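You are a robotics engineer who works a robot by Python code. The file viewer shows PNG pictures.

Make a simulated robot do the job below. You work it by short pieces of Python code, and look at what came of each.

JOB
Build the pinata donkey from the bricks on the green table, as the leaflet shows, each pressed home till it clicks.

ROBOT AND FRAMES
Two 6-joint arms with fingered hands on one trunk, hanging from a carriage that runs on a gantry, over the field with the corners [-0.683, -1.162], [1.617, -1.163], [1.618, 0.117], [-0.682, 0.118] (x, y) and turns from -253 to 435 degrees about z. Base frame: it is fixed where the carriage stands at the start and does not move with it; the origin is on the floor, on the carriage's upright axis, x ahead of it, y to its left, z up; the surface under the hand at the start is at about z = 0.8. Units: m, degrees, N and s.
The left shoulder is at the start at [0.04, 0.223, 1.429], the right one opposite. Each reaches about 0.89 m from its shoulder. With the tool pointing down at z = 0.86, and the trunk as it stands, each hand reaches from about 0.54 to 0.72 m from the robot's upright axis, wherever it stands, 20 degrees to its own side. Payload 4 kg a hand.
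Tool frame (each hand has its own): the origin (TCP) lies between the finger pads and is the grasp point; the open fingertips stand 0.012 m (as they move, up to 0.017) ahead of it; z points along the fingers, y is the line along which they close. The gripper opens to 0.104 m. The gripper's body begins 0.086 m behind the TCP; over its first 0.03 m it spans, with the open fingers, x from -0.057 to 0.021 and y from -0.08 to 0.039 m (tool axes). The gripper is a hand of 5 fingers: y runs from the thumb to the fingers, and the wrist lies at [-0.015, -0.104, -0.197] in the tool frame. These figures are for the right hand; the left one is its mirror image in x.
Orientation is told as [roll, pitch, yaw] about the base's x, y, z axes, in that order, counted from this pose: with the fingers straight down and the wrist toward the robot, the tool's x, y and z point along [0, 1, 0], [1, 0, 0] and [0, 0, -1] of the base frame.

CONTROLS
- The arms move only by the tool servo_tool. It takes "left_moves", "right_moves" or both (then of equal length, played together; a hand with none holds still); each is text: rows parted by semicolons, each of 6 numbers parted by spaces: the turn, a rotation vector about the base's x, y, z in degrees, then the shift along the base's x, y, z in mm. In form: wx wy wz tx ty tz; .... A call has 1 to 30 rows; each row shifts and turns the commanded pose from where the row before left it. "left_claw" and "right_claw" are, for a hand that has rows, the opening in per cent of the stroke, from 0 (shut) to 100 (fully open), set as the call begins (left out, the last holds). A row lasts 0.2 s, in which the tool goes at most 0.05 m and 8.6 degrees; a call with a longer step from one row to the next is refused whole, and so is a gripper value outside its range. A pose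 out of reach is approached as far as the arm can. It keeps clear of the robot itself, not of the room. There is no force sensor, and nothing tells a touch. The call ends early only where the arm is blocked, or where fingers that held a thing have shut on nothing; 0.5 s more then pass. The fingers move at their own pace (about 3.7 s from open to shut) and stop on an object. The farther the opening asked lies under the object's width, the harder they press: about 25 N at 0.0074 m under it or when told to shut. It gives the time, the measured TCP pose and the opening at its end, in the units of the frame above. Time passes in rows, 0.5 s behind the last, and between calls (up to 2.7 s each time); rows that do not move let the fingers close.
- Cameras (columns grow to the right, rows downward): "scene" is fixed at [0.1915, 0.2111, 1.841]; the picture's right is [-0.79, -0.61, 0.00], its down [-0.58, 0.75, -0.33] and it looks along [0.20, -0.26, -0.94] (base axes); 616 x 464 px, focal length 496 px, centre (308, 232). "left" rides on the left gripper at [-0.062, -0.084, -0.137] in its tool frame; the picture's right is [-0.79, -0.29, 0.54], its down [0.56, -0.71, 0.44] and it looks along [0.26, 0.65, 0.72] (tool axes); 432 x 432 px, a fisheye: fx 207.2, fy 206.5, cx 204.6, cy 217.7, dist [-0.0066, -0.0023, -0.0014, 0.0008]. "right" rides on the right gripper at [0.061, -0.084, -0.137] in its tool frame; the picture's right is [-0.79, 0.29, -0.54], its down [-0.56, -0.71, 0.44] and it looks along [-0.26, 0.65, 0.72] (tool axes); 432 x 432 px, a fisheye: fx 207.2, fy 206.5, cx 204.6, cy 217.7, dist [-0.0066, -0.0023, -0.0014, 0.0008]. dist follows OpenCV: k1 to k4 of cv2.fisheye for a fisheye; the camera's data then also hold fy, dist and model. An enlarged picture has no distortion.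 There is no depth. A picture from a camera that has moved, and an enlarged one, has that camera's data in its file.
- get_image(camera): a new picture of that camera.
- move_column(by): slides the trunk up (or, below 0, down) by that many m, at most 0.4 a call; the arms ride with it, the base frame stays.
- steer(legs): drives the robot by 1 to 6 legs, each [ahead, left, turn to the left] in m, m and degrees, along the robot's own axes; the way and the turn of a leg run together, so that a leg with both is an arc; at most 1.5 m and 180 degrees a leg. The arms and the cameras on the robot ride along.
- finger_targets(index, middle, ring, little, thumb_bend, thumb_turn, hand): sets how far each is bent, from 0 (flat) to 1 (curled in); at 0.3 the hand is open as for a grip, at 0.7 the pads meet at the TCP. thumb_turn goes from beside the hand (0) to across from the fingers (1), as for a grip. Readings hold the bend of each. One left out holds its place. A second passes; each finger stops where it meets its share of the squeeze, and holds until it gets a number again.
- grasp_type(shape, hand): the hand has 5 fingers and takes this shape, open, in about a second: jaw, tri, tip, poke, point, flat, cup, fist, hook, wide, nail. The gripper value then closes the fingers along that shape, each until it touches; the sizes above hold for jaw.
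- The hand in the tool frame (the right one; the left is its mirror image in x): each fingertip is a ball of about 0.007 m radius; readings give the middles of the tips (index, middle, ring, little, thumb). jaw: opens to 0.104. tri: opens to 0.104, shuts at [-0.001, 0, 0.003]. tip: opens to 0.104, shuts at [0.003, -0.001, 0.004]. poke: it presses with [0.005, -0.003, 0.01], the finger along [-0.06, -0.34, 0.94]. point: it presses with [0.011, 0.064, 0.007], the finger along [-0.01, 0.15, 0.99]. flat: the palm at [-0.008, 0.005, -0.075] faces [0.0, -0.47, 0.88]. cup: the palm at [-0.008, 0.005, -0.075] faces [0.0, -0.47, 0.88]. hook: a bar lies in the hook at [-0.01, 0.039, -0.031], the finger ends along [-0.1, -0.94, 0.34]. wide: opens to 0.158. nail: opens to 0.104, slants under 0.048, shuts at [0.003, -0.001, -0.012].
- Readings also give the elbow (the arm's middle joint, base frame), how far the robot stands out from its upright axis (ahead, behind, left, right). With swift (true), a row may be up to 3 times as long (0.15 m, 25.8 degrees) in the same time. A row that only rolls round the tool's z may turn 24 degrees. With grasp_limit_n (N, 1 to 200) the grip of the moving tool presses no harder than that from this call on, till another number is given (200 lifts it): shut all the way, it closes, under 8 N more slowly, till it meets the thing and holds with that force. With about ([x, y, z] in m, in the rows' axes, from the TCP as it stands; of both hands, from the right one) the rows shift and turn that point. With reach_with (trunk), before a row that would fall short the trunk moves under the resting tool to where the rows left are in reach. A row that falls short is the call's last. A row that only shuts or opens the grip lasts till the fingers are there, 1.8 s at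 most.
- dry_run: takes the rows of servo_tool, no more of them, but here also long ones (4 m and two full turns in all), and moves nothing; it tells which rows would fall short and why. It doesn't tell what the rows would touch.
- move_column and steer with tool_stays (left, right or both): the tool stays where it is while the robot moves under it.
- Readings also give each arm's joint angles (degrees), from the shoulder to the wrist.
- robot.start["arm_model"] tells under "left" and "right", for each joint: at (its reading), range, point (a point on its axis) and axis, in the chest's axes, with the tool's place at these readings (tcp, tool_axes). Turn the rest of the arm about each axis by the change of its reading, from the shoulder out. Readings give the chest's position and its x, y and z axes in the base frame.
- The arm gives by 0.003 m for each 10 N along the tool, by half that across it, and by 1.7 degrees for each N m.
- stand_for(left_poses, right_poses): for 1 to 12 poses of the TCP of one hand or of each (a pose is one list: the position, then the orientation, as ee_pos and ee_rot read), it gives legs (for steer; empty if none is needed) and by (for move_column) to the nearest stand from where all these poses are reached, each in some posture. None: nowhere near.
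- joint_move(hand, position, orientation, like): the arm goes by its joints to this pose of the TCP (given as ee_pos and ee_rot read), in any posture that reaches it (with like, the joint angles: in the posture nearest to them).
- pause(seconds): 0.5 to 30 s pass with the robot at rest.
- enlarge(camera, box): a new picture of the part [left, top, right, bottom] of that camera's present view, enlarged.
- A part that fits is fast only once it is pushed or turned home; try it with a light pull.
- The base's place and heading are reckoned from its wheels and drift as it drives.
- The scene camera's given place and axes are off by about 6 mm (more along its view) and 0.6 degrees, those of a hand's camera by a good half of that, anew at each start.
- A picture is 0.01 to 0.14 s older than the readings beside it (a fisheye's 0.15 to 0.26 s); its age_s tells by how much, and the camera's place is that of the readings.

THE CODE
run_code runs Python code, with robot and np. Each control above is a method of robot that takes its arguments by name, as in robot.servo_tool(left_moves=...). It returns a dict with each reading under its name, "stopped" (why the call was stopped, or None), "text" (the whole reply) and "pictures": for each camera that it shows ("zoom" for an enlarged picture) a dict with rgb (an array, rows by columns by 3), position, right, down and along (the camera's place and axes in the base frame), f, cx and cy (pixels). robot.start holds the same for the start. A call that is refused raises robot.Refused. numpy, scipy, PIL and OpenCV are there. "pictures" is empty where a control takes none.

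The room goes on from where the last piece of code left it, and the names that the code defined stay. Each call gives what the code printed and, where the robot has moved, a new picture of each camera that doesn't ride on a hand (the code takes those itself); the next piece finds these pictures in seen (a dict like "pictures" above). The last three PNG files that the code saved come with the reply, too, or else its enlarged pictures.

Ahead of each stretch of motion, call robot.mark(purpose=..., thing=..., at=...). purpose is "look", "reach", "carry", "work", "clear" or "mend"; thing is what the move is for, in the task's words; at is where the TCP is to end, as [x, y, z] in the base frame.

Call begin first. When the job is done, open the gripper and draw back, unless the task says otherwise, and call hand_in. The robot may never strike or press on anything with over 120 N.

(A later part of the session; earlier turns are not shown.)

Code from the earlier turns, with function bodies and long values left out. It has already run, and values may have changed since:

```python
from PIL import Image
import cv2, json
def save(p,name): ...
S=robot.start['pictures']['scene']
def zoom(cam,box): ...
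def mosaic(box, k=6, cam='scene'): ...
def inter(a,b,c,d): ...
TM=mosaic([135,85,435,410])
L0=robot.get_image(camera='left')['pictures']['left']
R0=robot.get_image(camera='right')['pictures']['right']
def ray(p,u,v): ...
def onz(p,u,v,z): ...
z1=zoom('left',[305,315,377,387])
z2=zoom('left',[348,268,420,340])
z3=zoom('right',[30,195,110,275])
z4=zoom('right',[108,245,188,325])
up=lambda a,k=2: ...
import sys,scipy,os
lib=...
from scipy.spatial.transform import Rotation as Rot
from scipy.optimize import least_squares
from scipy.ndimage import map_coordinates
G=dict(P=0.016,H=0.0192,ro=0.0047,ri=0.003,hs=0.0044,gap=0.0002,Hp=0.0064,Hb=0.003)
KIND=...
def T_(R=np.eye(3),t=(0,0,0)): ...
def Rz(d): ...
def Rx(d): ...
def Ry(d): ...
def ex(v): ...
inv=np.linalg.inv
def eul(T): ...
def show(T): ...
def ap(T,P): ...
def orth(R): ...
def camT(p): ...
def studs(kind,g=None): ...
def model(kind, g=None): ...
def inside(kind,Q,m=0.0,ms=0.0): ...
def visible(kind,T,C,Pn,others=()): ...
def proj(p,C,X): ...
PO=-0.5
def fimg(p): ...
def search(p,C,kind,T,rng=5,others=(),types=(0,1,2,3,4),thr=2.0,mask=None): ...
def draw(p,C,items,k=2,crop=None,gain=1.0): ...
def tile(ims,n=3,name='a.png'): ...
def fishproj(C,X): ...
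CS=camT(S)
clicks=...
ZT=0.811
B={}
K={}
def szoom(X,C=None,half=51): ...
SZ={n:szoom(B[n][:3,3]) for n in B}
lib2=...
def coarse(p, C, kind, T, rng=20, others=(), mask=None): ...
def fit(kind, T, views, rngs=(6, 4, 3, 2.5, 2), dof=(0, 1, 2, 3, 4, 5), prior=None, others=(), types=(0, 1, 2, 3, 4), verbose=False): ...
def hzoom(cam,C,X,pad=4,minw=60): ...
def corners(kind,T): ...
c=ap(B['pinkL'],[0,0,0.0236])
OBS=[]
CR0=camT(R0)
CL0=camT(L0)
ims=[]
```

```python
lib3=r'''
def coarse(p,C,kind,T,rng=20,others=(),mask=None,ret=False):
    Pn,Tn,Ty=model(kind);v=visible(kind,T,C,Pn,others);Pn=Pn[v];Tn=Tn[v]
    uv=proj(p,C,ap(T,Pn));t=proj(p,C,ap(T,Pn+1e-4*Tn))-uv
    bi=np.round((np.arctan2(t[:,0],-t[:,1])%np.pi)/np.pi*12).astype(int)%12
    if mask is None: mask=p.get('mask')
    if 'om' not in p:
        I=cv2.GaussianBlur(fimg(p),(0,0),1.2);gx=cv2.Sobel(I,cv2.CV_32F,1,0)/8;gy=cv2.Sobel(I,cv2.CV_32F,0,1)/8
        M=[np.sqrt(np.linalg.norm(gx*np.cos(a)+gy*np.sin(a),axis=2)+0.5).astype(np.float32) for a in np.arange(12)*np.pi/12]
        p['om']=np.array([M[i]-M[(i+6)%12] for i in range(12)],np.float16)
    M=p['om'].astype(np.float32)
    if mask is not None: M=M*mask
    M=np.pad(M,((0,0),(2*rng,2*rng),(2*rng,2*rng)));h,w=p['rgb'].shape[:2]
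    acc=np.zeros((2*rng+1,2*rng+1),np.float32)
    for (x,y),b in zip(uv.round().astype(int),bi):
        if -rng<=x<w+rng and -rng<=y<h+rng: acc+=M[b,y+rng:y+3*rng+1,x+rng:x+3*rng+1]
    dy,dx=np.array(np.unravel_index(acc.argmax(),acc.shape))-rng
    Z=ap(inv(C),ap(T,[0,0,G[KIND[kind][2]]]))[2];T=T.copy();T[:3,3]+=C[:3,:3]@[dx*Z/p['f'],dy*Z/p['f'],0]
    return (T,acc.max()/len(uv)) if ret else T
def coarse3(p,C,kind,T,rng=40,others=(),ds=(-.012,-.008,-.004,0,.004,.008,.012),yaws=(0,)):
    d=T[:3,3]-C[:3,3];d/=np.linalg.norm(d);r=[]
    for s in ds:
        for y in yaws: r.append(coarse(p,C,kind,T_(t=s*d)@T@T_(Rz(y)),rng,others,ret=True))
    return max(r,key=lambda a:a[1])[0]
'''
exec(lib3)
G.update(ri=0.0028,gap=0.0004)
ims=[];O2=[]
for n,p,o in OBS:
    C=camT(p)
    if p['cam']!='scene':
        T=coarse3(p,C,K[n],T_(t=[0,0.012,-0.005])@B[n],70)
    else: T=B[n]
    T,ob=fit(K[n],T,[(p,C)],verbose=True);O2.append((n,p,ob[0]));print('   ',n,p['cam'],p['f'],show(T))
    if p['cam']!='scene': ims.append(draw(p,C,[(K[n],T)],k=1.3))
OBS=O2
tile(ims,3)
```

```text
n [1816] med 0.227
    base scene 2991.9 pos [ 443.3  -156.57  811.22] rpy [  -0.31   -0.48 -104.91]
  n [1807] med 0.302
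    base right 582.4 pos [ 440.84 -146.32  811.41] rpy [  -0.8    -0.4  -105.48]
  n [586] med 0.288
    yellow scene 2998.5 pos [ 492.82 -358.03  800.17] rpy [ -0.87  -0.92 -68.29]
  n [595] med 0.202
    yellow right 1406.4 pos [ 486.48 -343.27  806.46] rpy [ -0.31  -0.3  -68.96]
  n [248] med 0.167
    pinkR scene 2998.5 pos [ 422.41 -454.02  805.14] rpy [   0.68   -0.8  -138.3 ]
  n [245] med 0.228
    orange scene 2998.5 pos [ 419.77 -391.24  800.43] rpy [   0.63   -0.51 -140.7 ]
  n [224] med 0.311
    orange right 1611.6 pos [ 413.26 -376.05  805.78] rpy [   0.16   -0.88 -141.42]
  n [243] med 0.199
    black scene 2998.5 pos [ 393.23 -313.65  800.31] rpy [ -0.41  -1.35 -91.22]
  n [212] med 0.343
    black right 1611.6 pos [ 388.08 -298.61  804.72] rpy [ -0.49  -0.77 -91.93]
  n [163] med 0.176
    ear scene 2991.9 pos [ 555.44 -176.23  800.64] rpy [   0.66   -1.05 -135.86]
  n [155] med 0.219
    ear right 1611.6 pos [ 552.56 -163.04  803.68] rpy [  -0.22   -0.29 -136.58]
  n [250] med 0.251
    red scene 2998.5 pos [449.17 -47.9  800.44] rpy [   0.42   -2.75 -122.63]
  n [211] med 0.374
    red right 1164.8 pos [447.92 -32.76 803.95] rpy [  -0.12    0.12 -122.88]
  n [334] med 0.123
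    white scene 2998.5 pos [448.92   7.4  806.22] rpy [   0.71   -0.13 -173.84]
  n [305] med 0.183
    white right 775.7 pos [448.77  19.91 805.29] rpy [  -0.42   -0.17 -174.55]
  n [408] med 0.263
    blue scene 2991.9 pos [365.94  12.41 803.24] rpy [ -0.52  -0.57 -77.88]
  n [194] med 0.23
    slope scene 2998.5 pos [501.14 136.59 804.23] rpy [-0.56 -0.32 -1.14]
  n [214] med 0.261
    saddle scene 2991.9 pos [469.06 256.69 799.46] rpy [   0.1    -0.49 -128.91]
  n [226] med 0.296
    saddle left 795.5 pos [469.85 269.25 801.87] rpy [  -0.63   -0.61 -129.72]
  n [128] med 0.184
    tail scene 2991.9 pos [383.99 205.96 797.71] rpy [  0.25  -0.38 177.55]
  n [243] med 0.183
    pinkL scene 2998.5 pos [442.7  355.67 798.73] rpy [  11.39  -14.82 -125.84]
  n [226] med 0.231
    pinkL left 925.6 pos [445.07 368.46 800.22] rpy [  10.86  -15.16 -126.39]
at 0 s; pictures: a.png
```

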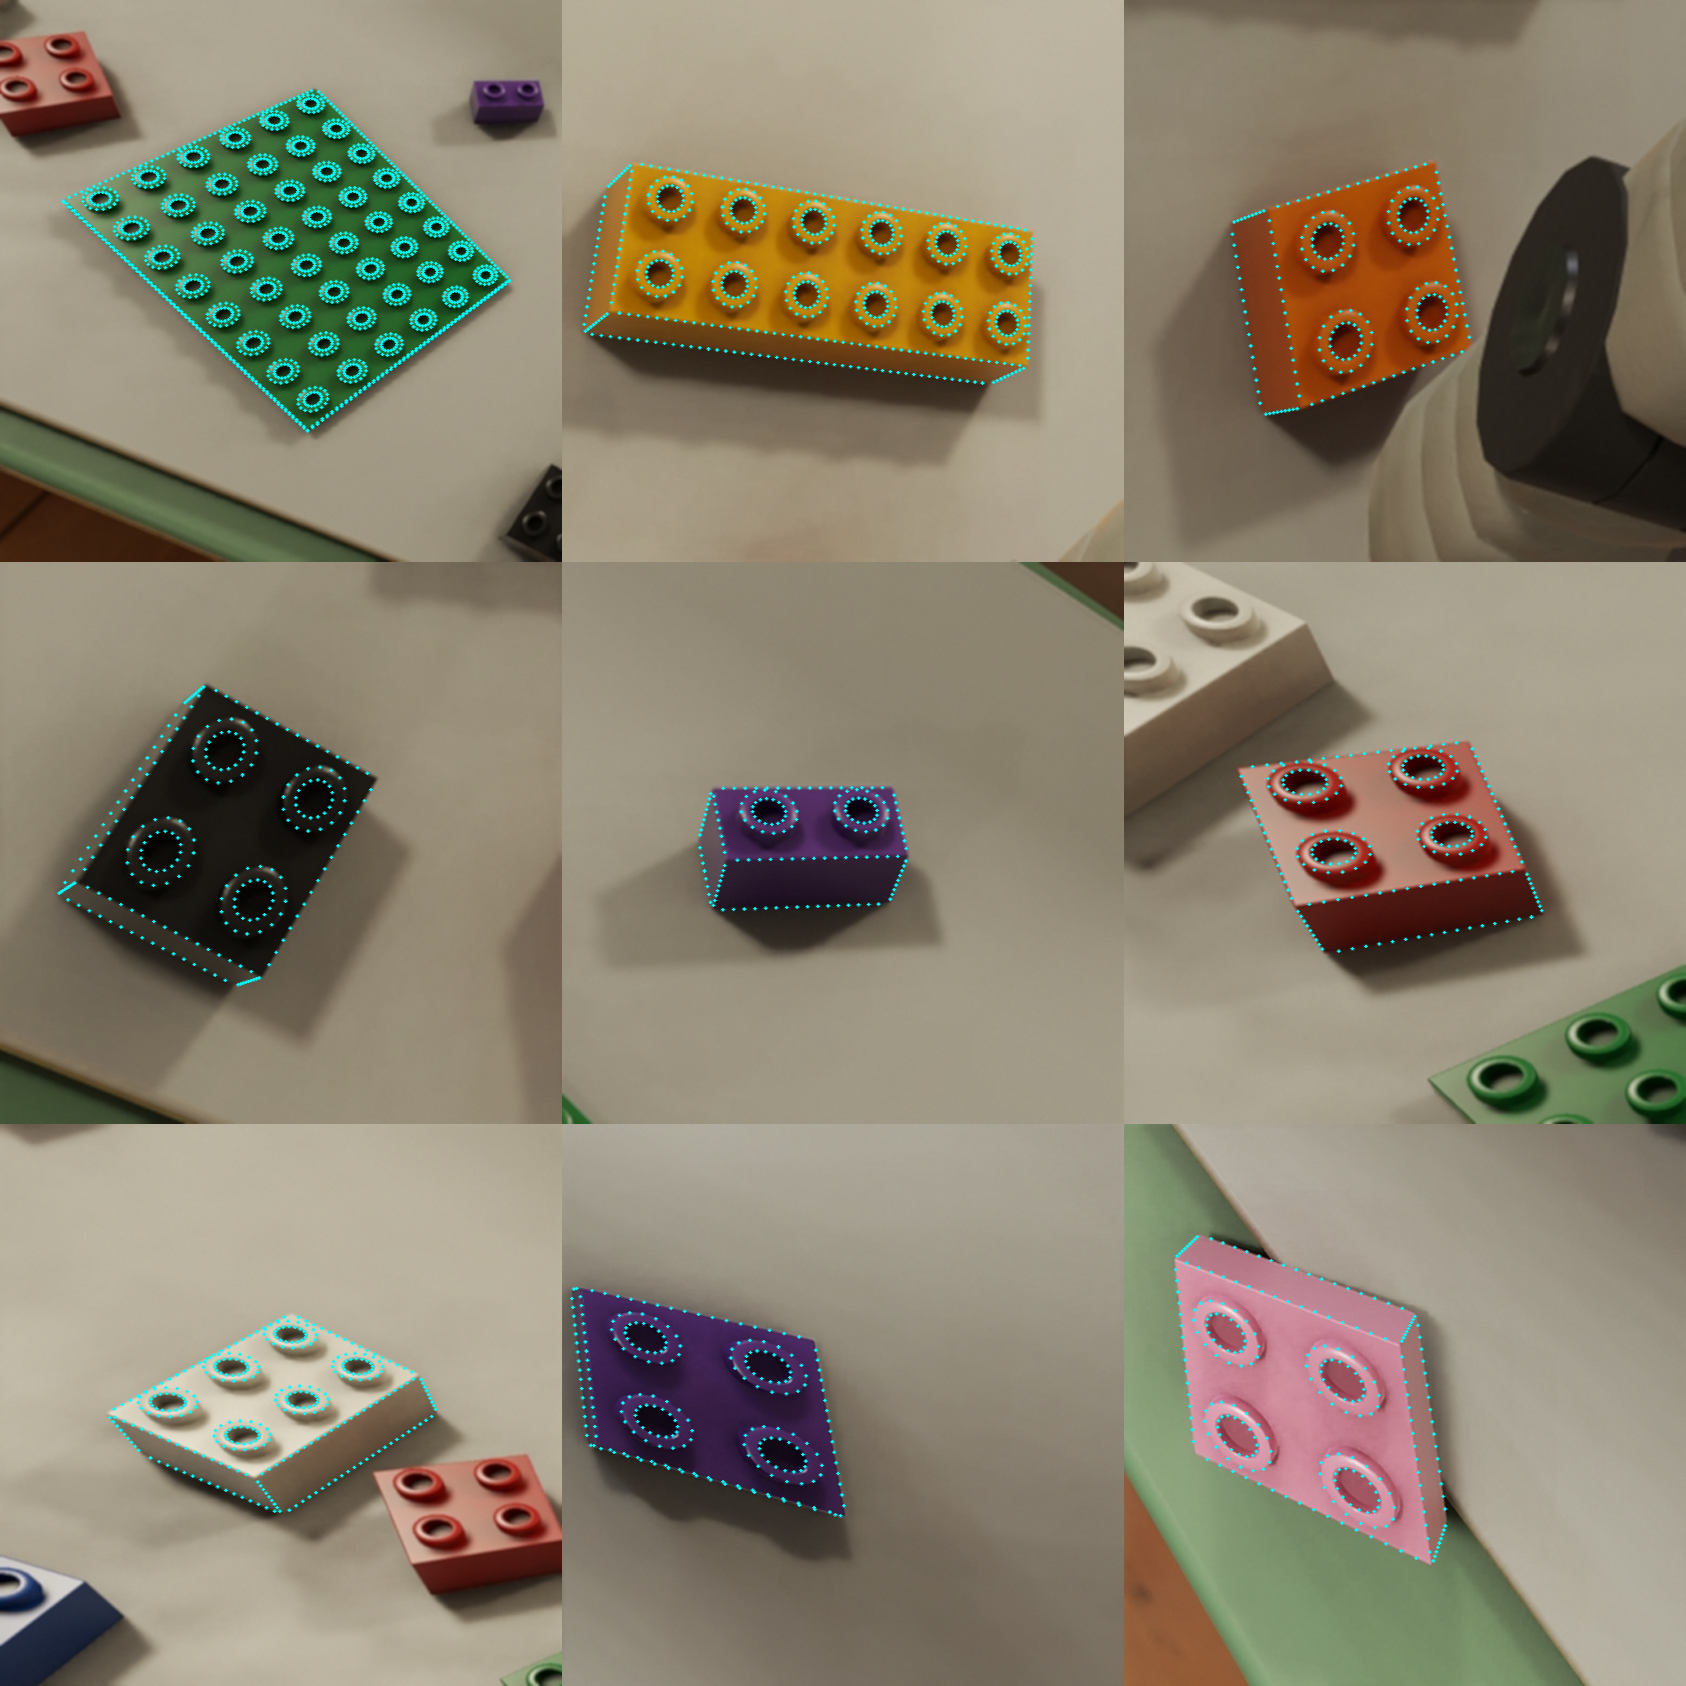

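```python
G['lip']=0.0064
GK=['P','H','ro','ri','hs','gap','Hp','Hb','lip']
def linmodel(kind):
    P0=model(kind)[0];J=[]
    for k in GK:
        g=dict(G);g[k]+=1e-4;J.append((model(kind,g)[0]-P0)/1e-4)
    return P0,np.array(J)
LMo={k:linmodel(k) for k in KIND}
names=list(B)
def unpack(x):
    D={c:ex(x[i*6:i*6+6]) for i,c in enumerate(['scene','left','right'])}
    dg=x[18:27];zt=x[27];i=28;T={}
    for n in names:
        if n=='pinkL': T[n]=B[n]@ex(x[i:i+6]);i+=6
        else: T[n]=T_(Rz(np.degrees(x[i]))@B[n][:3,:3],[B[n][0,3]+x[i+1],B[n][1,3]+x[i+2],ZT+zt]);i+=3
    return D,dg,T
def res(x,sP):
    D,dg,T=unpack(x);r=[]
    for n,p,o in OBS:
        P0,J=LMo[K[n]];Pn=P0[o[0]]+np.tensordot(dg,J[:,o[0]],1)
        e=((proj(p,camT(p)@D[p['cam']],ap(T[n],Pn))-o[1])*o[2]).sum(1)*o[3]
        r.append(np.sign(e)*0.5*np.sqrt(np.log1p((e/0.5)**2)))
    r+= [x[0:3]/0.007,x[3:6]/[.005,.005,.008],x[6:9]/0.004,x[9:12]/.003,x[12:15]/.004,x[15:18]/.003,dg/np.array([sP]+[.002]*8)]
    return np.concatenate(r)
x=np.zeros(28+3*len(names)+3)
for sP in (1e-3,1e-6):
    s=least_squares(res,x,args=(sP,),x_scale=1e-3);x=s.x
    D,dg,T=unpack(x);sd=np.sqrt(np.diag(inv(s.jac.T@s.jac)))
    print(s.cost,{k:round((G[k]+d)*1000,3) for k,d in zip(GK,dg)},sd[18:28]*1000)
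    for c in D: print(c,show(D[c]))
    for n in T: print(n,show(T[n]))
```

```text
448.3619628072533 {'P': np.float64(16.045), 'H': np.float64(18.889), 'ro': np.float64(4.653), 'ri': np.float64(2.86), 'hs': np.float64(4.317), 'gap': np.float64(0.592), 'Hp': np.float64(6.362), 'Hb': np.float64(5.707), 'lip': np.float64(7.2)} [0.0945 0.1315 0.0287 0.0184 0.0452 0.0212 0.254  0.101  0.3416 3.2872]
scene pos [-3.76  6.04 -3.12] rpy [-0.13 -0.23  0.7 ]
left pos [-0.62 -2.05 -2.41] rpy [ 0.14 -0.29 -0.23]
right pos [-1.06  1.43  2.43] rpy [0.34 0.15 0.13]
base pos [ 444.23 -145.97  805.17] rpy [   0.      0.   -105.47]
yellow pos [ 489.27 -343.12  805.17] rpy [  0.     0.   -68.83]
pinkR pos [ 419.05 -440.47  805.17] rpy [   0.      0.   -138.84]
orange pos [ 416.02 -375.35  805.17] rpy [   0.      0.   -141.25]
black pos [ 390.69 -298.01  805.17] rpy [  0.    0.  -91.8]
ear pos [ 554.   -163.64  805.17] rpy [   0.      0.   -136.51]
red pos [449.8  -34.4  805.17] rpy [   0.      0.   -122.64]
white pos [451.19  18.81 805.17] rpy [   0.      0.   -174.42]
blue pos [367.66  25.3  805.17] rpy [  0.     0.   -78.44]
slope pos [504.43 147.75 805.17] rpy [ 0.    0.   -1.75]
saddle pos [472.6  268.1  805.17] rpy [   0.      0.   -129.46]
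tail pos [386.87 218.34 805.17] rpy [  0.     0.   176.93]
pinkL pos [447.51 367.11 804.06] rpy [  11.33  -14.92 -126.35]
448.4584732865182 {'P': np.float64(16.0), 'H': np.float64(18.836), 'ro': np.float64(4.64), 'ri': np.float64(2.852), 'hs': np.float64(4.305), 'gap': np.float64(0.59), 'Hp': np.float64(6.337), 'Hb': np.float64(5.691), 'lip': np.float64(7.18)} [0.001  0.0696 0.0085 0.0074 0.0368 0.0208 0.2484 0.0946 0.338  2.0587]
scene pos [-3.88  5.92 -1.28] rpy [-0.13 -0.23  0.7 ]
left pos [ 0.03 -2.32 -2.88] rpy [ 0.14 -0.28 -0.24]
right pos [-1.6   0.84  2.28] rpy [0.34 0.15 0.13]
base pos [ 444.07 -145.44  806.37] rpy [   0.      0.   -105.46]
yellow pos [ 488.98 -342.04  806.37] rpy [  0.     0.   -68.83]
pinkR pos [ 418.96 -439.12  806.37] rpy [   0.      0.   -138.84]
orange pos [ 415.94 -374.19  806.37] rpy [   0.      0.   -141.25]
black pos [ 390.68 -297.06  806.37] rpy [  0.     0.   -91.79]
ear pos [ 553.53 -163.07  806.37] rpy [   0.      0.   -136.51]
red pos [449.62 -34.19 806.37] rpy [   0.      0.   -122.64]
white pos [451.    18.87 806.37] rpy [   0.      0.   -174.42]
blue pos [367.71  25.34 806.37] rpy [  0.     0.   -78.44]
slope pos [504.1  147.45 806.37] rpy [ 0.    0.   -1.75]
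saddle pos [472.35 267.47 806.37] rpy [   0.      0.   -129.46]
tail pos [386.86 217.84 806.37] rpy [  0.     0.   176.93]
pinkL pos [447.34 366.2  805.23] rpy [  11.33  -14.94 -126.35]
at 0 s; pictures: none, as the robot has not moved
```

```python
for it in range(2):
    for k,d in zip(GK,dg): G[k]+=d
    G['P']=0.016
    B=T;ZT=B['base'][2,3];x[18:]=0
    LMo={k:linmodel(k) for k in KIND}
    OBS=[(n,p,search(p,camT(p)@D[p['cam']],K[n],B[n],2.5)) for n,p,o in OBS]
    s=least_squares(res,x,args=(1e-6,),x_scale=1e-3);x=s.x
    D,dg,T=unpack(x)
    print(s.cost,{k:float(round((G[k]+d)*1000,3)) for k,d in zip(GK,dg)})
for c in D: print(c,show(D[c]))
for n in T: print(n,show(T[n]))
for k,d in zip(GK,dg): G[k]+=d
B=T;ZT=B['base'][2,3];x[18:]=0
lib4=r'''
AM=robot.start['arm_model']
R00=np.array([[0,1,0],[1,0,0],[0,0,-1.]])
def toolT(pos,rpy): return T_(Rot.from_euler('xyz',rpy,degrees=True).as_matrix()@R00,pos)
def rpy(T): return Rot.from_matrix(T[:3,:3]@R00.T).as_euler('xyz',degrees=True)
JI=[0,1,3,4,5,6]
def rodr(a,t):
    Kx=np.array([[0,-a[2],a[1]],[a[2],0,-a[0]],[-a[1],a[0],0]]);return np.eye(3)+np.sin(t)*Kx+(1-np.cos(t))*Kx@Kx
def fk(h,q,jac=False):
    m=AM[h];R=np.eye(3);t=np.zeros(3);ax=[];pt=[]
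    for k,i in enumerate(JI):
        a=np.array(m['axis'][i]);a=a/np.linalg.norm(a);p=np.array(m['point'][i])
        ax.append(R@a);pt.append(R@p+t)
        Ri=rodr(a,np.radians(q[k]-m['at'][i]));t=t+R@(p-Ri@p);R=R@Ri
    T=T_(R@orth(np.array(m['tool_axes']).T),R@m['tcp']+t)
    if not jac: return T
    J=np.array([np.r_[np.cross(a,T[:3,3]-p),a*0.2] for a,p in zip(ax,pt)]).T
    return T,J,np.array(pt)
def ik(h,T,q0,it=60):
    lim=np.array(AM[h]['range'])[JI];q=np.array(q0,float)
    for _ in range(it):
        F,J,_p=fk(h,q,True);e=np.r_[T[:3,3]-F[:3,3],0.2*Rot.from_matrix(T[:3,:3]@F[:3,:3].T).as_rotvec()]
        if np.linalg.norm(e)<2e-5: break
        d=np.degrees(J.T@np.linalg.solve(J@J.T+1e-5*np.eye(6),e));d*=min(1,15/abs(d).max())
        q=np.clip(q+d,lim[:,0],lim[:,1])
    return q,np.linalg.norm(e),np.minimum(q-lim[:,0],lim[:,1]-q).min(),np.linalg.svd(J)[1][-1]
'''
exec(lib4)
Q0={h:np.array(AM[h]['at'])[JI] for h in AM}
for h in AM: print(h,show(fk(h,Q0[h])))
for h in AM:
  for cz in (1.43,1.33,1.23):
    for cx in (0,-0.1,-0.2):
        for cy in (0,-0.15):
            Ch=T_(t=[cx,cy,cz]);q,e,m,sv=ik(h,inv(Ch)@toolT([.444,-.145,.83],[0,0,-15.5]),Q0[h])
            print(h,cx,cy,cz,np.round(q),round(e,4),round(m),round(sv,3))
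```

```text
471.22103994341563 {'P': 16.0, 'H': 18.897, 'ro': 4.639, 'ri': 2.853, 'hs': 4.3, 'gap': 0.601, 'Hp': 6.318, 'Hb': 5.805, 'lip': 7.263}
472.1530284879773 {'P': 16.0, 'H': 18.899, 'ro': 4.639, 'ri': 2.853, 'hs': 4.299, 'gap': 0.601, 'Hp': 6.324, 'Hb': 5.806, 'lip': 7.267}
scene pos [-4.05  5.86 -1.14] rpy [-0.11 -0.22  0.69]
left pos [ 0.29 -2.56 -2.89] rpy [ 0.13 -0.28 -0.23]
right pos [-1.35  0.77  2.28] rpy [0.34 0.16 0.12]
base pos [ 444.16 -145.69  806.42] rpy [   0.      0.   -105.46]
yellow pos [ 489.14 -342.3   806.42] rpy [  0.     0.   -68.82]
pinkR pos [ 419.13 -439.42  806.42] rpy [   0.      0.   -138.82]
orange pos [ 416.1  -374.46  806.42] rpy [   0.      0.   -141.23]
black pos [ 390.81 -297.33  806.42] rpy [  0.     0.   -91.79]
ear pos [ 553.67 -163.28  806.42] rpy [   0.      0.   -136.37]
red pos [449.71 -34.43 806.42] rpy [   0.      0.   -122.63]
white pos [451.09  18.61 806.42] rpy [   0.      0.   -174.41]
blue pos [367.81  25.07 806.42] rpy [  0.     0.   -78.43]
slope pos [504.15 147.17 806.42] rpy [ 0.    0.   -1.74]
saddle pos [472.41 267.15 806.42] rpy [   0.      0.   -129.46]
tail pos [386.93 217.54 806.42] rpy [  0.     0.   176.94]
pinkL pos [447.38 365.86 805.2 ] rpy [  11.3   -14.92 -126.34]
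left pos [ 592.5  424.7 -386. ] rpy [-179.99   -0.02   89.99]
right pos [ 408.2 -309.  -359.1] rpy [180.    -0.01  90.  ]
left 0 0 1.43 [ -1. -23.  64. -55. -34.   7.] 0.2759 0 0.046
left 0 -0.15 1.43 [ -4. -23.  79. -25. -41. -14.] 0.1087 0 0.063
left -0.1 0 1.43 [ 29. -23.  21. -63. -27.  44.] 0.1581 0 0.026
left -0.1 -0.15 1.43 [ 16. -23.  55. -25. -37.  -1.] 0.034 0 0.056
left -0.2 0 1.43 [  64.  -22.    2. -121.  -13.  120.] 0.3013 0 0.002
left -0.2 -0.15 1.43 [ 53. -20.   2. -39.  -9.  32.] 0.0494 0 0.001
left 0 0 1.33 [ -6. -23.  96. -65. -51. -27.] 0.4677 0 0.068
left 0 -0.15 1.33 [ -5. -23. 101. -30. -59. -28.] 0.2089 0 0.083
left -0.1 0 1.33 [ 14. -23.  66. -48. -51.   2.] 0.2975 0 0.07
left -0.1 -0.15 1.33 [ 12. -23.  79. -25. -56. -11.] 0.1114 0 0.084
left -0.2 0 1.33 [ 58. -23.   2. -54. -26.  50.] 0.1779 0 0.001
left -0.2 -0.15 1.33 [ 34. -23.  47. -21. -47.   1.] 0.0165 0 0.068
left 0 0 1.23 [ -4. -23.  99. -97. -51. -49.] 0.5917 0 0.073
left 0 -0.15 1.23 [  5. -23. 119. -64. -69. -48.] 0.4341 0 0.084
left -0.1 0 1.23 [ 15. -23.  88. -58. -69. -14.] 0.4198 0 0.09
left -0.1 -0.15 1.23 [ 15. -23.  94. -30. -73. -18.] 0.1802 0 0.096
left -0.2 0 1.23 [ 39. -23.  49. -38. -59.  12.] 0.2401 0 0.073
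left -0.2 -0.15 1.23 [ 34. -23.  66. -21. -65.  -4.] 0.0676 0 0.095
right 0 0 1.43 [  -7.   -3.   98. -164.   56. -162.] 0.1518 0 0.085
right 0 -0.15 1.43 [  -9.  -23.  100. -164.   54. -165.] 0.2416 0 0.084
right -0.1 0 1.43 [  10.   -2.   79. -164.   54. -160.] 0.1516 0 0.081
right -0.1 -0.15 1.43 [  12.  -18.   80. -164.   57. -157.] 0.2423 0 0.084
right -0.2 0 1.43 [  33.   -1.   46. -164.   44. -156.] 0.1533 0 0.059
right -0.2 -0.15 1.43 [  48.  -13.   23. -164.   41. -138.] 0.2406 0 0.028
right 0 0 1.33 [  -8.   -4.  117. -164.   73. -166.] 0.1535 0 0.087
right 0 -0.15 1.33 [ -13.  -23.  117. -164.   68. -172.] 0.1997 0 0.082
right -0.1 0 1.33 [   9.   -3.   98. -164.   72. -165.] 0.1521 0 0.096
right -0.1 -0.15 1.33 [   7.  -23.  101. -164.   71. -169.] 0.2494 0 0.092
right -0.2 0 1.33 [  27.   -2.   73. -164.   65. -162.] 0.1505 0 0.091
right -0.2 -0.15 1.33 [  30.  -17.   72. -164.   67. -158.] 0.2372 0 0.09
right 0 0 1.23 [  -3.   -5.  131. -164.   92. -171.] 0.1568 0 0.065
right 0 -0.15 1.23 [ -14.  -23.  133. -164.   90. -172.] 0.1939 0 0.053
right -0.1 0 1.23 [  13.   -3.  112. -164.   89. -169.] 0.1532 0 0.089
right -0.1 -0.15 1.23 [   9.  -23.  115. -164.   87. -172.] 0.2281 0 0.079
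right -0.2 0 1.23 [  29.   -2.   88. -164.   81. -166.] 0.1505 0 0.103
right -0.2 -0.15 1.23 [  29.  -20.   89. -164.   83. -166.] 0.247 0 0.098
at 0 s; pictures: none, as the robot has not moved
```

```python
import time
t0=time.time()
QN=dict(right=np.array([15,25,90,10,-70,0.]),left=np.array([15,25,90,10,-70,0.]))
print(ik('right',fk('right',Q0['right']),[-6,54,125,39,-72,29]))
for yaw in (-50,-15,20,55,90):
    print('right yaw',yaw)
    ys=np.arange(0.1,-0.66,-0.05)
    print('    ',' '.join('%5.2f'%y for y in ys))
    for X in np.arange(0.75,0.24,-0.05):
        row=[]
        for Y in ys:
            q,e,m,sv=ik('right',toolT([X,Y,.83-1.43],[0,0,yaw]),QN['right'],30)
            row.append('%5d'%m if e<1e-3 else '    .')
        print('%.2f'%X,' '.join(row))
print(time.time()-t0)
```

```text
(array([ -5.8917,  15.554 , 134.9116,  11.3393, -90.9248,  10.9218]), np.float64(1.1118093484011413e-05), np.float64(9.08835227699177), np.float64(0.05069063304774306))
right yaw -50
      0.10  0.05  0.00 -0.05 -0.10 -0.15 -0.20 -0.25 -0.30 -0.35 -0.40 -0.45 -0.50 -0.55 -0.60 -0.65
0.75     .     .     .     .     .     .     .     .     .     .     .     .     .     .     .     .
0.70     .     .     .     .     .     .     .     .     .     .     .     .     .     .     .     .
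0.65     .     .     .     .     .     .     .     .     .     .     .     .     .     .     .     .
0.60     .     .     .     .     .     6    10    14    19    23    28    22     .     .     .     .
0.55     .     .     .     .     0     4     8    13    18    23    28    33    37    29     .     .
0.50     .     .     .     .     .     2     6    12    17    23    29    34    39    44    39     .
0.45     .     .     .     .     .     .     4    10    17    23    30    36    41    46    50    43
0.40     .     .     .     .     .     .     2     9    16    23    30    37    44    49    54    56
0.35     .     .     .     .     .     .     0     7    15    23    31    39    46    50    51    55
0.30     .     .     .     .     .     .     .     6    15    23    32    40    40    40    41    44
0.25     .     .     .     .     .     .     .     5    14    24    32    31    31    30    31    34
right yaw -15
      0.10  0.05  0.00 -0.05 -0.10 -0.15 -0.20 -0.25 -0.30 -0.35 -0.40 -0.45 -0.50 -0.55 -0.60 -0.65
0.75     .     .     .     .     .     .     .     .     .     .     .     .     .     .     .     .
0.70     .     .     .     .     .     .     .     .     .     .     .     .     .     .     .     .
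0.65     .     .     .     .     .    11    15    19    22    14     .     .     .     .     .     .
0.60     .     .     .     1     5     9    13    18    23    28    33    35     .     .     .     .
0.55     .     .     .     .     2     7    12    17    23    29    34    39    44    34     .     .
0.50     .     .     .     .     0     5    10    16    23    29    36    41    46    51    40     .
0.45     .     .     .     .     .     2     9    16    23    30    37    44    49    54    56    39
0.40     .     .     .     .     .     0     7    15    23    31    39    46    52    56    60    54
0.35     .     .     .     .     .     .     5    14    23    32    41    43    44    46    49    54
0.30     .     .     .     .     .     .     4    13    23    33    35    34    34    35    38    43
0.25     .     .     .     .     .     .     2    13    23    28    26    26    25    26    28    32
right yaw 20
      0.10  0.05  0.00 -0.05 -0.10 -0.15 -0.20 -0.25 -0.30 -0.35 -0.40 -0.45 -0.50 -0.55 -0.60 -0.65
0.75     .     .     .     .     .     .     .     .     .     .     .     .     .     .     .     .
0.70     .     .     .     .     .     .     .     .     .     .     .     .     .     .     .     .
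0.65     .     .     .     .     6    15    20    22     .     .     .     .     .     .     .     .
0.60     .     .     1     4     9    14    19    24    30    35    33     .     .     .     .     .
0.55     .     .     .     2     7    13    18    24    30    36    41    46    24     .     .     .
0.50     .     .     .     .     5    11    18    25    32    38    44    49    53    32     .     .
0.45     .     .     .     .     3    10    17    25    33    40    47    52    57    54    24     .
0.40     .     .     .     .     0     8    17    25    34    42    50    55    58    63    49     .
0.35     .     .     .     .     .     7    16    26    35    42    45    45    47    51    59    36
0.30     .     .     .     .     .     5    15    26    34    36    35    35    36    40    47    48
0.25     .     .     .     .     .     4    15    26    28    27    26    25    26    29    36    45
right yaw 55
      0.10  0.05  0.00 -0.05 -0.10 -0.15 -0.20 -0.25 -0.30 -0.35 -0.40 -0.45 -0.50 -0.55 -0.60 -0.65
0.75     .     .     .     .     .     .     .     .     .     .     .     .     .     .     .     .
0.70     .     .     .     .     .     .     .     .     .     .     .     .     .     .     .     .
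0.65     .     .     .     .     .     .     .     .     .     .     .     .     .     .     .     .
0.60     .     .     .    10    15    20    24    24     .     .     .     .     .     .     .     .
0.55     .     .     4     8    14    19    25    30    35    40     .     .     .     .     .     .
0.50     .     .     1     6    12    18    25    31    37    42    46    35     .     .     .     .
0.45     .     .     .     4    11    18    25    32    39    45    46    46    39     .     .     .
0.40     .     .     .     2     9    17    25    34    41    48    50    49    46    35     .     .
0.35     .     .     .     .     7    16    26    35    44    48    54    54    51    46     .     .
0.30     .     .     .     .     6    16    26    35    37    41    44    46    50    52    42     .
0.25     .     .     .     .     4    15    27    30    32    33    33    35    38    45    48     .
right yaw 90
      0.10  0.05  0.00 -0.05 -0.10 -0.15 -0.20 -0.25 -0.30 -0.35 -0.40 -0.45 -0.50 -0.55 -0.60 -0.65
0.75     .     .     .     .     .     .     .     .     .     .     .     .     .     .     .     .
0.70     .     .     .     .     .     .     .     .     .     .     .     .     .     .     .     .
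0.65     .     .     .     .     .     .     .     .     .     .     .     .     .     .     .     .
0.60     .     .     .     .     .     .     .     .     .     .     .     .     .     .     .     .
0.55     .     .     .     .    16    21     .     .     .     .     .     .     .     .     .     .
0.50     .     1     5    10    15    21    26    29    29    23     .     .     .     .     .     .
0.45     .     .     3     8    14    20    26    25    25    25    26     .     .     .     .     .
0.40     .     .     0     6    13    20    24    24    25    25    25    25     .     .     .     .
0.35     .     .     .     4    11    19    23    25    26    27    28    27    25     .     .     .
0.30     .     .     .     2    10    19    24    27    30    32    32    32    29    25     .     .
0.25     .     .     .     .     8    19    26    30    34    37    39    38    35    30    24     .
4.8691816329956055
at 0 s; pictures: none, as the robot has not moved
```

```python
PLAN=dict(pinkR=(2,0),pinkL=(-2,0),yellow=(0,1),blue=(-1,2),orange=(2,2),saddle=(-1,3),tail=(-2.5,3),red=(2,3),white=(2.5,4),slope=(3,5),ear=(1.5,5))
HL=0.0192
def goalrel(n): return T_(t=[PLAN[n][0]*0.016,0,G['Hb']+0.0003+PLAN[n][1]*HL])
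GY=dict(pinkR=[-48.8,41.2],yellow=[21.2],orange=[-51.2,38.8],red=[-32.6],white=[95.6],slope=[88.3],tail=[86.9],ear=[-46.4],saddle=[50.5,-39.5],blue=[11.6])
tg={n:[toolT(B[n][:3,3]+[0,0,0.02],[0,0,y]) for y in ys] for n,ys in GY.items()}
tg['pinkL']=[B['pinkL']@toolT([0,0,0.02],[0,0,y]) for y in (180,90)]
for n in ('pinkR','pinkL','slope','tail'): tg['put_'+n]=[B['base']@goalrel(n)@toolT([0,0,0.01],[0,0,90])]
def score(st,seed,verbose=False,keys=None):
    Ch=T_(Rz(st[2]),[st[0],st[1],st[3]]);w=[]
    for n,Ts in tg.items():
        if keys and n not in keys: continue
        b=[]
        for T in Ts:
            q,e,m,sv=ik('right',inv(Ch)@T,seed,25);b.append(min(m,sv*300)-e*1000)
            if verbose: print(n,np.round(rpy(T)),np.round(q),round(e,4),round(m),round(sv,3))
        w.append(max(b))
    return min(w)
from scipy.optimize import minimize
t0=time.time()
for seed in (QN['right'],np.array([15,45,90,-150,60,-150.])):
    r=minimize(lambda v:-score([v[0],min(v[1],0.11),v[2]*100,v[3]],seed),[-0.05,0.1,0.4,1.35],method='Nelder-Mead',options=dict(maxfev=90,initial_simplex=np.array([-0.05,0.1,0.4,1.35])+np.vstack([np.zeros(4),-np.eye(4)*0.05])))
    print(r.x,r.fun);score([r.x[0],min(r.x[1],.11),r.x[2]*100,r.x[3]],seed,True)
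print(time.time()-t0)
for uv in [(159,341),(135,379),(75,332),(75,352),(75,380),(90,430),(120,168),(92,140)]:
    print(uv,[np.round(onz(L0,*uv,z),2) for z in (0,0.5,0.8,1.0)])
```

```text
[-0.1037  0.1371  0.4108  1.4548] -9.034364174250948
pinkR [  0.   0. -49.] [-41.  45.  56.   0. -24. 118.] 0.0 25 0.041
pinkR [ 0.  0. 41.] [-18.  43.   2. -28.  68.  57.] 0.0956 0 0.014
yellow [ 0.  0. 21.] [-24.  56.  42. 138. -26. -77.] 0.0 26 0.03
orange [  0.   0. -51.] [-43.  44.  69.  -1. -38. 121.] 0.0 23 0.064
orange [ 0.  0. 39.] [ -8.  43.   2. -31.  65.  51.] 0.0035 0 0.003
red [  0.   0. -33.] [-14.  15.  83. -25. -62.  89.] 0.0 38 0.091
white [ 0.  0. 96.] [ -5.  35.  76.  75. -61. -78.] 0.0 54 0.07
slope [ 0.  0. 88.] [ 14.  21.  62.  56. -61. -70.] 0.0 44 0.067
tail [ 0.  0. 87.] [  1.   7.  83.  37. -61. -56.] 0.0 30 0.09
ear [  0.   0. -46.] [ -5.  30.  62.  -8. -57.  95.] 0.0 53 0.091
saddle [ 0.  0. 50.] [ 12.   1.  66.  10. -42. -14.] 0.0 24 0.075
saddle [  0.   0. -40.] [ 29. -10.  29. -51. -66. 110.] 0.0 13 0.047
blue [ 0.  0. 12.] [-27.  10.  95. -20. -39.  49.] 0.0 33 0.065
pinkL [-11.  15.  54.] [ 36. -12.  25. -25. -40.   3.] 0.0 11 0.034
pinkL [-15. -11. -33.] [ 57. -19.  17. -59. -73. 125.] 0.4181 4 0.002
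put_pinkR [  0.   0. -15.] [-34.  33.  83. -16. -36.  91.] 0.0 32 0.06
put_pinkL [  0.   0. -15.] [-26.  27.  84. -15. -43.  82.] 0.0 40 0.071
put_slope [  0.   0. -15.] [-57.  57. 103. -11. -45. 115.] 0.0 9 0.046
put_tail [  0.   0. -15.] [-31.  33.  97. -10. -53.  83.] 0.0 35 0.085
[0.0875 0.0208 0.3341 1.3219] 241.5370010356046
pinkR [  0.   0. -49.] [ -66.  122.  130. -164.   68.   15.] 0.237 0 0.001
pinkR [ 0.  0. 41.] [ -55.  103.  118. -154.   22.  -66.] 0.3512 10 0.002
yellow [ 0.  0. 21.] [ -66.  119.  130. -164.   49.  -22.] 0.1929 0 0.002
orange [  0.   0. -51.] [ -66.  113.  132. -164.   73.   13.] 0.1847 0 0.015
orange [ 0.  0. 39.] [ -66.  116.  131. -164.   34.  -34.] 0.2871 0 0.004
red [  0.   0. -33.] [ -30.    7.  144. -164.  101. -118.] 0.2377 0 0.05
white [ 0.  0. 96.] [ -14.   29.  107. -121.   70. -172.] 0.2415 0 0.088
slope [ 0.  0. 88.] [   3.    9.   95. -141.   77. -172.] 0.2256 0 0.097
tail [ 0.  0. 87.] [  -8.  -14.  106. -162.   78. -172.] 0.2368 0 0.093
ear [  0.   0. -46.] [ -22.   42.  123. -164.  100.  -84.] 0.0792 0 0.065
saddle [ 0.  0. 50.] [   0.  -18.  104. -164.   74. -172.] 0.1825 0 0.093
saddle [  0.   0. -40.] [ -34.  -23.  133. -164.   65. -172.] 0.2971 0 0.055
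blue [ 0.  0. 12.] [ -47.   -8.  142. -164.   59. -162.] 0.1684 0 0.05
pinkL [-11.  15.  54.] [  21.  -23.   82. -164.   91. -172.] 0.2334 0 0.095
pinkL [-15. -11. -33.] [ -33.  -23.  134. -164.   76. -172.] 0.3749 0 0.054
put_pinkR [  0.   0. -15.] [ -50.   51.  140. -164.   79.  -87.] 0.1252 0 0.055
put_pinkL [  0.   0. -15.] [ -39.   35.  140. -164.   84. -105.] 0.1395 0 0.059
put_slope [  0.   0. -15.] [ -56.   84.  144. -164.   91.  -56.] 0.0805 0 0.032
put_tail [  0.   0. -15.] [ -35.   40.  144. -164.   95. -103.] 0.1061 0 0.05
18.593611240386963
(159, 341) [array([0.81, 1.5 , 0.  ]), array([0.68, 1.02, 0.5 ]), array([0.61, 0.73, 0.8 ]), array([0.56, 0.54, 1.  ])]
(135, 379) [array([0.55, 1.89, 0.  ]), array([0.53, 1.24, 0.5 ]), array([0.52, 0.86, 0.8 ]), array([0.51, 0.6 , 1.  ])]
(75, 332) [array([1.24, 3.04, 0.  ]), array([0.93, 1.91, 0.5 ]), array([0.74, 1.22, 0.8 ]), array([0.62, 0.77, 1.  ])]
(75, 352) [array([0.97, 3.1 , 0.  ]), array([0.77, 1.94, 0.5 ]), array([0.66, 1.24, 0.8 ]), array([0.58, 0.78, 1.  ])]
(75, 380) [array([0.58, 3.22, 0.  ]), array([0.55, 2.01, 0.5 ]), array([0.53, 1.28, 0.8 ]), array([0.52, 0.8 , 1.  ])]
(90, 430) [array([-0.12,  3.1 ,  0.  ]), array([0.15, 1.94, 0.5 ]), array([0.31, 1.24, 0.8 ]), array([0.41, 0.78, 1.  ])]
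(120, 168) [array([3.61, 1.86, 0.  ]), array([2.29, 1.22, 0.5 ]), array([1.51, 0.84, 0.8 ]), array([0.98, 0.59, 1.  ])]
(92, 140) [array([8.18, 3.82, 0.  ]), array([4.93, 2.36, 0.5 ]), array([2.98, 1.48, 0.8 ]), array([1.68, 0.89, 1.  ])]
at 0 s; pictures: none, as the robot has not moved
```

```python
xs=np.arange(1.5,-1.0,-0.004);ys=np.arange(1.6,-1.4,-0.004)
Xg=np.stack([*np.meshgrid(xs,ys,indexing='ij'),np.zeros((len(xs),len(ys)))],-1)
ims=[]
for p in (L0,R0,S):
    u=(fishproj(camT(p),Xg) if p is not S else proj(S,CS,Xg)).astype(np.float32)
    im=cv2.remap(p['rgb'],u[...,0],u[...,1],cv2.INTER_LINEAR)
    f=lambda x,y:(int((1.6-y)/0.004),int((1.5-x)/0.004))
    cv2.circle(im,f(-0.06,0.11),int(0.8/0.004),(0,255,255),1);cv2.circle(im,f(0.13,0.815),5,(255,0,0),-1);cv2.circle(im,f(0,0),5,(0,0,255),-1)
    ims.append(im)
tile(ims,3)
keys=[k for k in tg if k not in('pinkL','pinkR','put_pinkR')]
out=[]
for bx in (-0.12,-0.08,-0.04):
    for hd in (22,26,30,34):
        for cz in (1.43,1.39):
            out.append((score([bx,0.11,hd,cz],QN['right'],keys=keys),bx,hd,cz))
for o in sorted(out)[::-1][:8]: print(np.round(o,2))
for bx in (-0.12,-0.08,-0.04):
    print([round(score([bx,0.11,hd,1.43],QN['right'],keys=['pinkL'])) for hd in (28,32,36,40,44,48)])
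```

```text
[10.98 -0.12 26.    1.39]
[ 9.9  -0.12 26.    1.43]
[ 9.14 -0.08 26.    1.43]
[ 8.92 -0.12 30.    1.43]
[ 8.52 -0.12 30.    1.39]
[ 7.87 -0.12 34.    1.43]
[ 7.78 -0.12 22.    1.39]
[ 7.78 -0.08 26.    1.39]
[-25, -15, 0, 11, 14, 17]
[-5, 3, 5, 8, 11, 14]
[-47, -13, 2, 4, 7, 10]
at 0 s; pictures: none, as the robot has not moved
```

View /workdir/runs/start0/a.png

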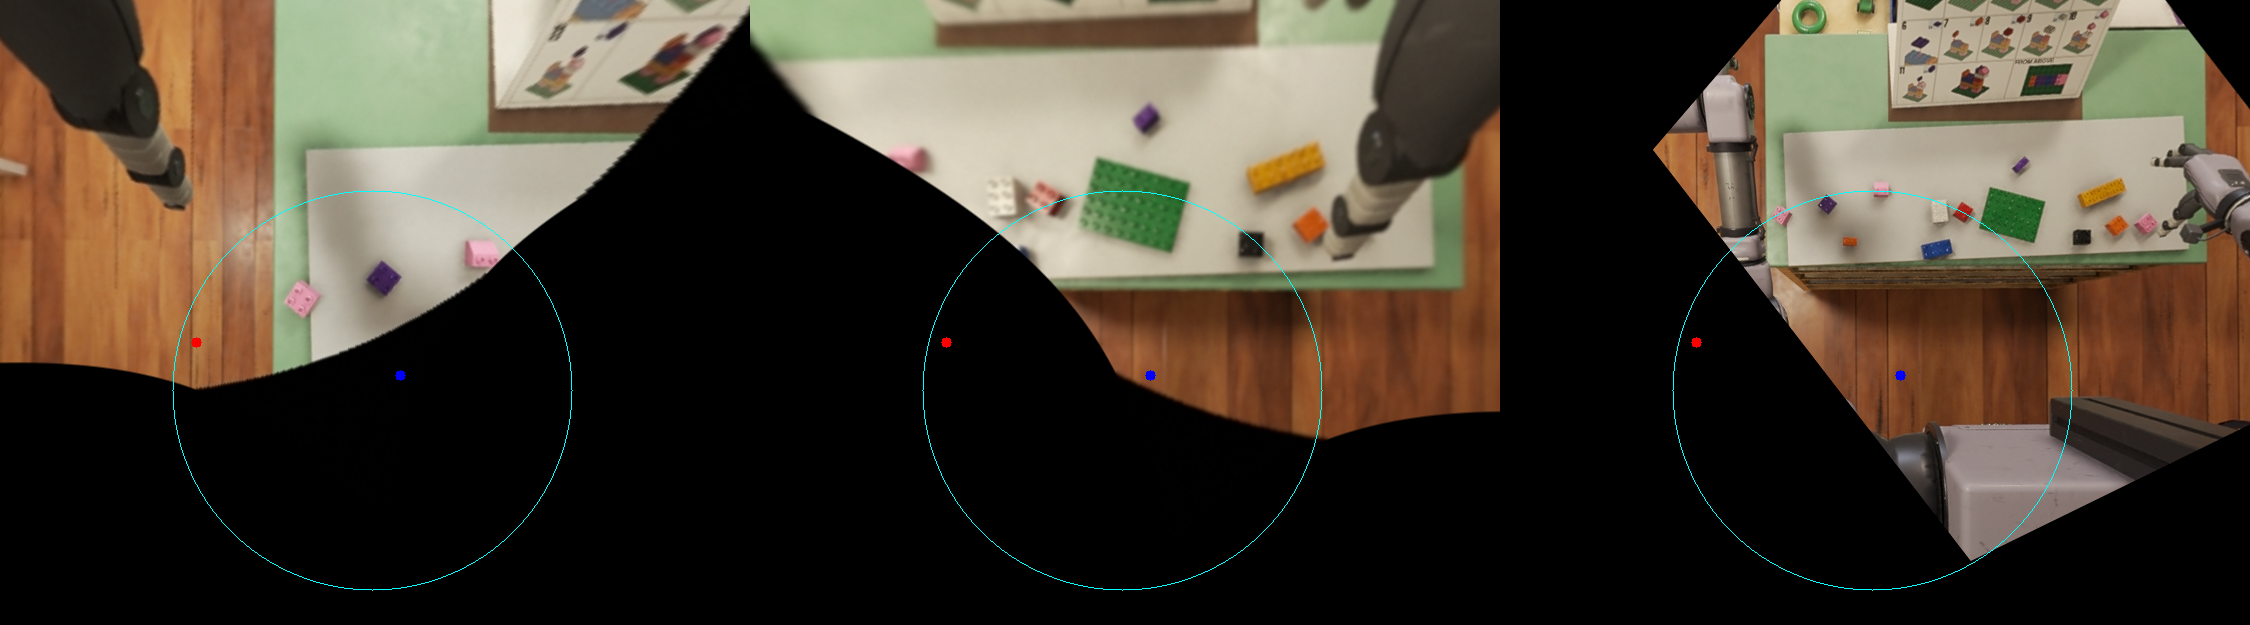

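```python
lib5=r'''
LAST=robot.start
def cur(h='right'): return toolT(LAST[h+'_ee_pos'],LAST[h+'_ee_rot'])
def chest(): return T_(orth(np.array(LAST['chest axes']).T),LAST['chest position'])
def qnow(): return np.array(LAST['right_joint angles'])[JI]
def rowstr(Ts):
    out=[]
    for a,b in zip(Ts[:-1],Ts[1:]):
        w=np.degrees(Rot.from_matrix(b[:3,:3]@a[:3,:3].T).as_rotvec());t=(b[:3,3]-a[:3,3])*1000
        out.append(' '.join('%.3f'%v for v in (*w,*t)))
    return '; '.join(out)
def lerp(a,b,s):
    w=Rot.from_matrix(b[:3,:3]@a[:3,:3].T).as_rotvec();return T_(Rot.from_rotvec(w*s).as_matrix()@a[:3,:3],a[:3,3]+s*(b[:3,3]-a[:3,3]))
def rep(r):
    global LAST;LAST=r
    print('t',r['clock'],'stopped',r['stopped'],'pos',r['right_ee_pos'],'rot',r['right_ee_rot'],'w',r['right_gripper_width'])
    print('   tips',np.round(np.array(r['right_fingertips'])*1000,1).tolist(),'bend',r['right_bend'],'\n   q',r['right_joint angles'],'base',r['robot x, y, heading'],'chest',r['chest position'])
    return r
def q7(q): return [float(v) for v in (q[0],q[1],0,*q[2:])]
def mark(purpose,thing,T): robot.mark(purpose=purpose,thing=thing,at=[round(float(v),4) for v in (T[:3,3] if np.ndim(T)==2 else T)])
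'''
exec(lib5)
A=toolT(B['pinkR'][:3,3]+[0,0,0.10],[0,0,41.2])
print(robot.dry_run(right_moves=rowstr([cur(),A,tg['pinkR'][1],A,T_(t=[0,0,.05])@tg['put_pinkR'][0],tg['put_pinkR'][0]]))['text'])
for T_i in (A,tg['pinkR'][1],tg['put_pinkR'][0]): print(ik('right',inv(chest())@T_i,QN['right']))
pl=lambda T:[float(v) for v in (*T[:3,3],*rpy(T))]
print(robot.stand_for(right_poses=[pl(A),pl(tg['pinkR'][1]),pl(tg['put_pinkR'][0])])['text'])
print(robot.stand_for(right_poses=[pl(tg[k][0]) for k in tg if k not in('pinkR','put_pinkR','put_tail')])['text'])
```

```text
right hand would fall short: row 1, 2, 3, 4, 5 (row 1: joint 6 at its end (1 is at the shoulder); short by 0.148 m and 29.0 degrees; the last pose is in reach with the trunk moved by 0.1 m; with reach_with the robot looks for a place from which the rows are in reach)
right fingertips at the last pose, as now bent (base frame): [[0.494, -0.181, 0.819], [0.489, -0.201, 0.818], [0.484, -0.222, 0.822], [0.474, -0.244, 0.84], [0.378, -0.16, 0.82]]
(array([ -6.2468,  42.3538,  93.4859,  68.3551, -58.7374, -47.0697]), np.float64(9.350753379011498e-07), np.float64(50.51405251490523), np.float64(0.07581858122068018))
(array([  0.0432,  33.2295,  76.4675,  66.6136, -56.9517, -61.5365]), np.float64(3.4137709329214774e-08), np.float64(56.22953435275981), np.float64(0.07001777696934906))
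(array([ -6.8636, -17.2613,  83.9101, -32.9038, -42.6145,  25.3779]), np.float64(7.506190414532703e-06), np.float64(5.738688701922495), np.float64(0.06419143356244379))
legs: [[0.0, -0.075, 0.0], [0.0, 0.0, 15.0]]
by: 0.0
legs: None
by: None
at 0 s; pictures: scene
```

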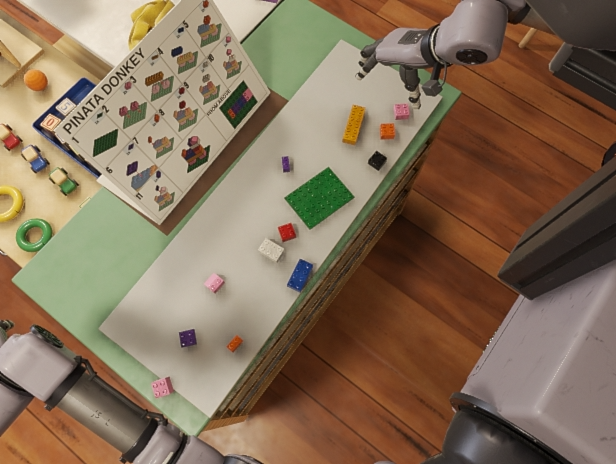

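```python
def okat(st,T):
    Ch=T_(Rz(st[2]),[st[0],st[1],st[3]]);r=robot.stand_for(right_poses=[pl(chest()@inv(Ch)@T)])
    q=ik('right',inv(Ch)@T,QN['right'])
    return r['legs'],r['by'],np.round(q[0]),round(q[1],4),round(q[3],3)
t0=time.time()
for st in ([-0.10,0.11,28,1.43],):
    for k in tg:
        for T_i in tg[k]: print(k,np.round(rpy(T_i)[2]),*okat(st,T_i))
for st in ([-0.10,0.11,40,1.43],[-0.10,0.11,48,1.43],[-0.05,0.11,50,1.43]): print(st,*okat(st,tg['pinkL'][0]))
for st in ([0,0.0,0,1.43],[0,0.05,0,1.43],[0,0.11,0,1.43],[-0.05,0.11,0,1.43],[-0.1,0.11,0,1.43]): 
    print(st,*okat(st,tg['put_pinkR'][0]));print('    ',*okat(st,tg['pinkR'][0]));print('    ',*okat(st,tg['pinkR'][1]))
print(time.time()-t0)
```

```text
pinkR -49.0 [[0.075, -0.075, 0.0]] 0.0 [-28.  46.  66.   6. -36.  95.] 0.0 0.061
pinkR 41.0 [[-0.075, -0.15, 0.0]] -0.1 [  -2.   55.   23.  121.  -60. -100.] 0.0459 0.017
yellow 21.0 [[0.0, -0.075, 0.0]] -0.1 [-13.  52.  60.  89. -27. -41.] 0.0 0.031
orange -51.0 [] -0.1 [-27.  42.  76.   0. -48.  99.] 0.0 0.08
orange 39.0 [[0.0, -0.15, 0.0]] 0.0 [-22.  58.  54. 125. -37. -83.] 0.0 0.042
red -33.0 [] 0.0 [ -3.   4.  80. -32. -62.  73.] 0.0 0.089
white 96.0 [] -0.1 [ 10.  21.  73.  58. -76. -80.] 0.0 0.082
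slope 88.0 [] -0.2 [ 28.   8.  52.  43. -67. -76.] 0.0 0.061
tail 87.0 [] -0.1 [ 10.  -6.  77.  27. -69. -64.] 0.0 0.101
ear -46.0 [] -0.1 [ 10.  20.  58. -19. -59.  81.] 0.0 0.088
saddle 50.0 [] -0.2 [ 21. -11.  58.   4. -44. -24.] 0.0 0.077
saddle -40.0 [[0.075, 0.075, 0.0]] -0.1 [ 39. -19.  17. -60. -63. 113.] 0.1195 0.003
blue 12.0 [] 0.0 [-17.  -1.  97. -15. -45.  23.] 0.0 0.077
pinkL 54.0 [[0.0, 0.0, 15.0]] -0.3 [ 49. -21.   2. -33. -32.   7.] 0.0195 0.021
pinkL -33.0 [[0.075, 0.1143, 0.0], [0.0, 0.0, 15.0]] -0.2 [ 70. -23.   2. -65. -69. 137.] 0.3015 0.003
put_pinkR -15.0 [] 0.0 [-20.  26.  87.  -9. -44.  63.] 0.0 0.076
put_pinkL -15.0 [] 0.0 [-12.  18.  85. -14. -49.  58.] 0.0 0.08
put_slope -15.0 [] 0.0 [-31.  42. 108.  -0. -56.  72.] 0.0 0.073
put_tail -15.0 [] 0.0 [-14.  20.  98. -10. -60.  56.] 0.0 0.094
[-0.1, 0.11, 40, 1.43] [[0.0, 0.0, 15.0]] -0.1 [ 32. -14.  37. -23. -48.  -1.] 0.0 0.054
[-0.1, 0.11, 48, 1.43] [] -0.2 [ 25.  -7.  51. -18. -54.  -1.] 0.0 0.077
[-0.05, 0.11, 50, 1.43] [[0.075, 0.075, 0.0]] 0.0 [ 16. -10.  63. -21. -58.   0.] 0.0 0.086
[0, 0.0, 0, 1.43] [[0.0, -0.075, 0.0]] 0.0 [ -7. -17.  84. -33. -43.  25.] 0.0 0.064
     [] 0.0 [ -5.  13.  81. -20. -54.  61.] 0.0 0.084
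     [] -0.1 [  0.  33.  76.  67. -57. -62.] 0.0 0.07
[0, 0.05, 0, 1.43] [] 0.0 [ -7. -10.  86. -24. -44.  23.] 0.0 0.071
     [] -0.1 [ -4.  19.  77. -13. -51.  61.] 0.0 0.083
     [] -0.2 [  5.  37.  66.  74. -58. -70.] 0.0 0.061
[0, 0.11, 0, 1.43] [] 0.0 [ -7.  -2.  88. -15. -46.  22.] 0.0 0.077
     [] -0.1 [ -2.  26.  71.  -6. -46.  58.] 0.0 0.078
     [[0.075, -0.075, 0.0]] -0.1 [ 16.  39.  46.  80. -63. -85.] 0.0 0.036
[-0.05, 0.11, 0, 1.43] [] 0.0 [  1.  -1.  79. -15. -45.  22.] 0.0 0.075
     [] -0.1 [  8.  23.  60.  -7. -44.  55.] 0.0 0.076
     [[0.075, -0.075, 0.0]] -0.1 [  40.   34.   14.   72.  -64. -100.] 0.0198 0.012
[-0.1, 0.11, 0, 1.43] [] -0.1 [ 10.  -1.  68. -15. -43.  23.] 0.0 0.071
     [] -0.2 [ 20.  20.  45. -11. -40.  53.] 0.0 0.066
     [[0.075, -0.075, 0.0]] -0.2 [ 33.  32.  32.  68. -66. -87.] 0.0579 0.007
13.431413888931274
at 0 s; pictures: scene
```

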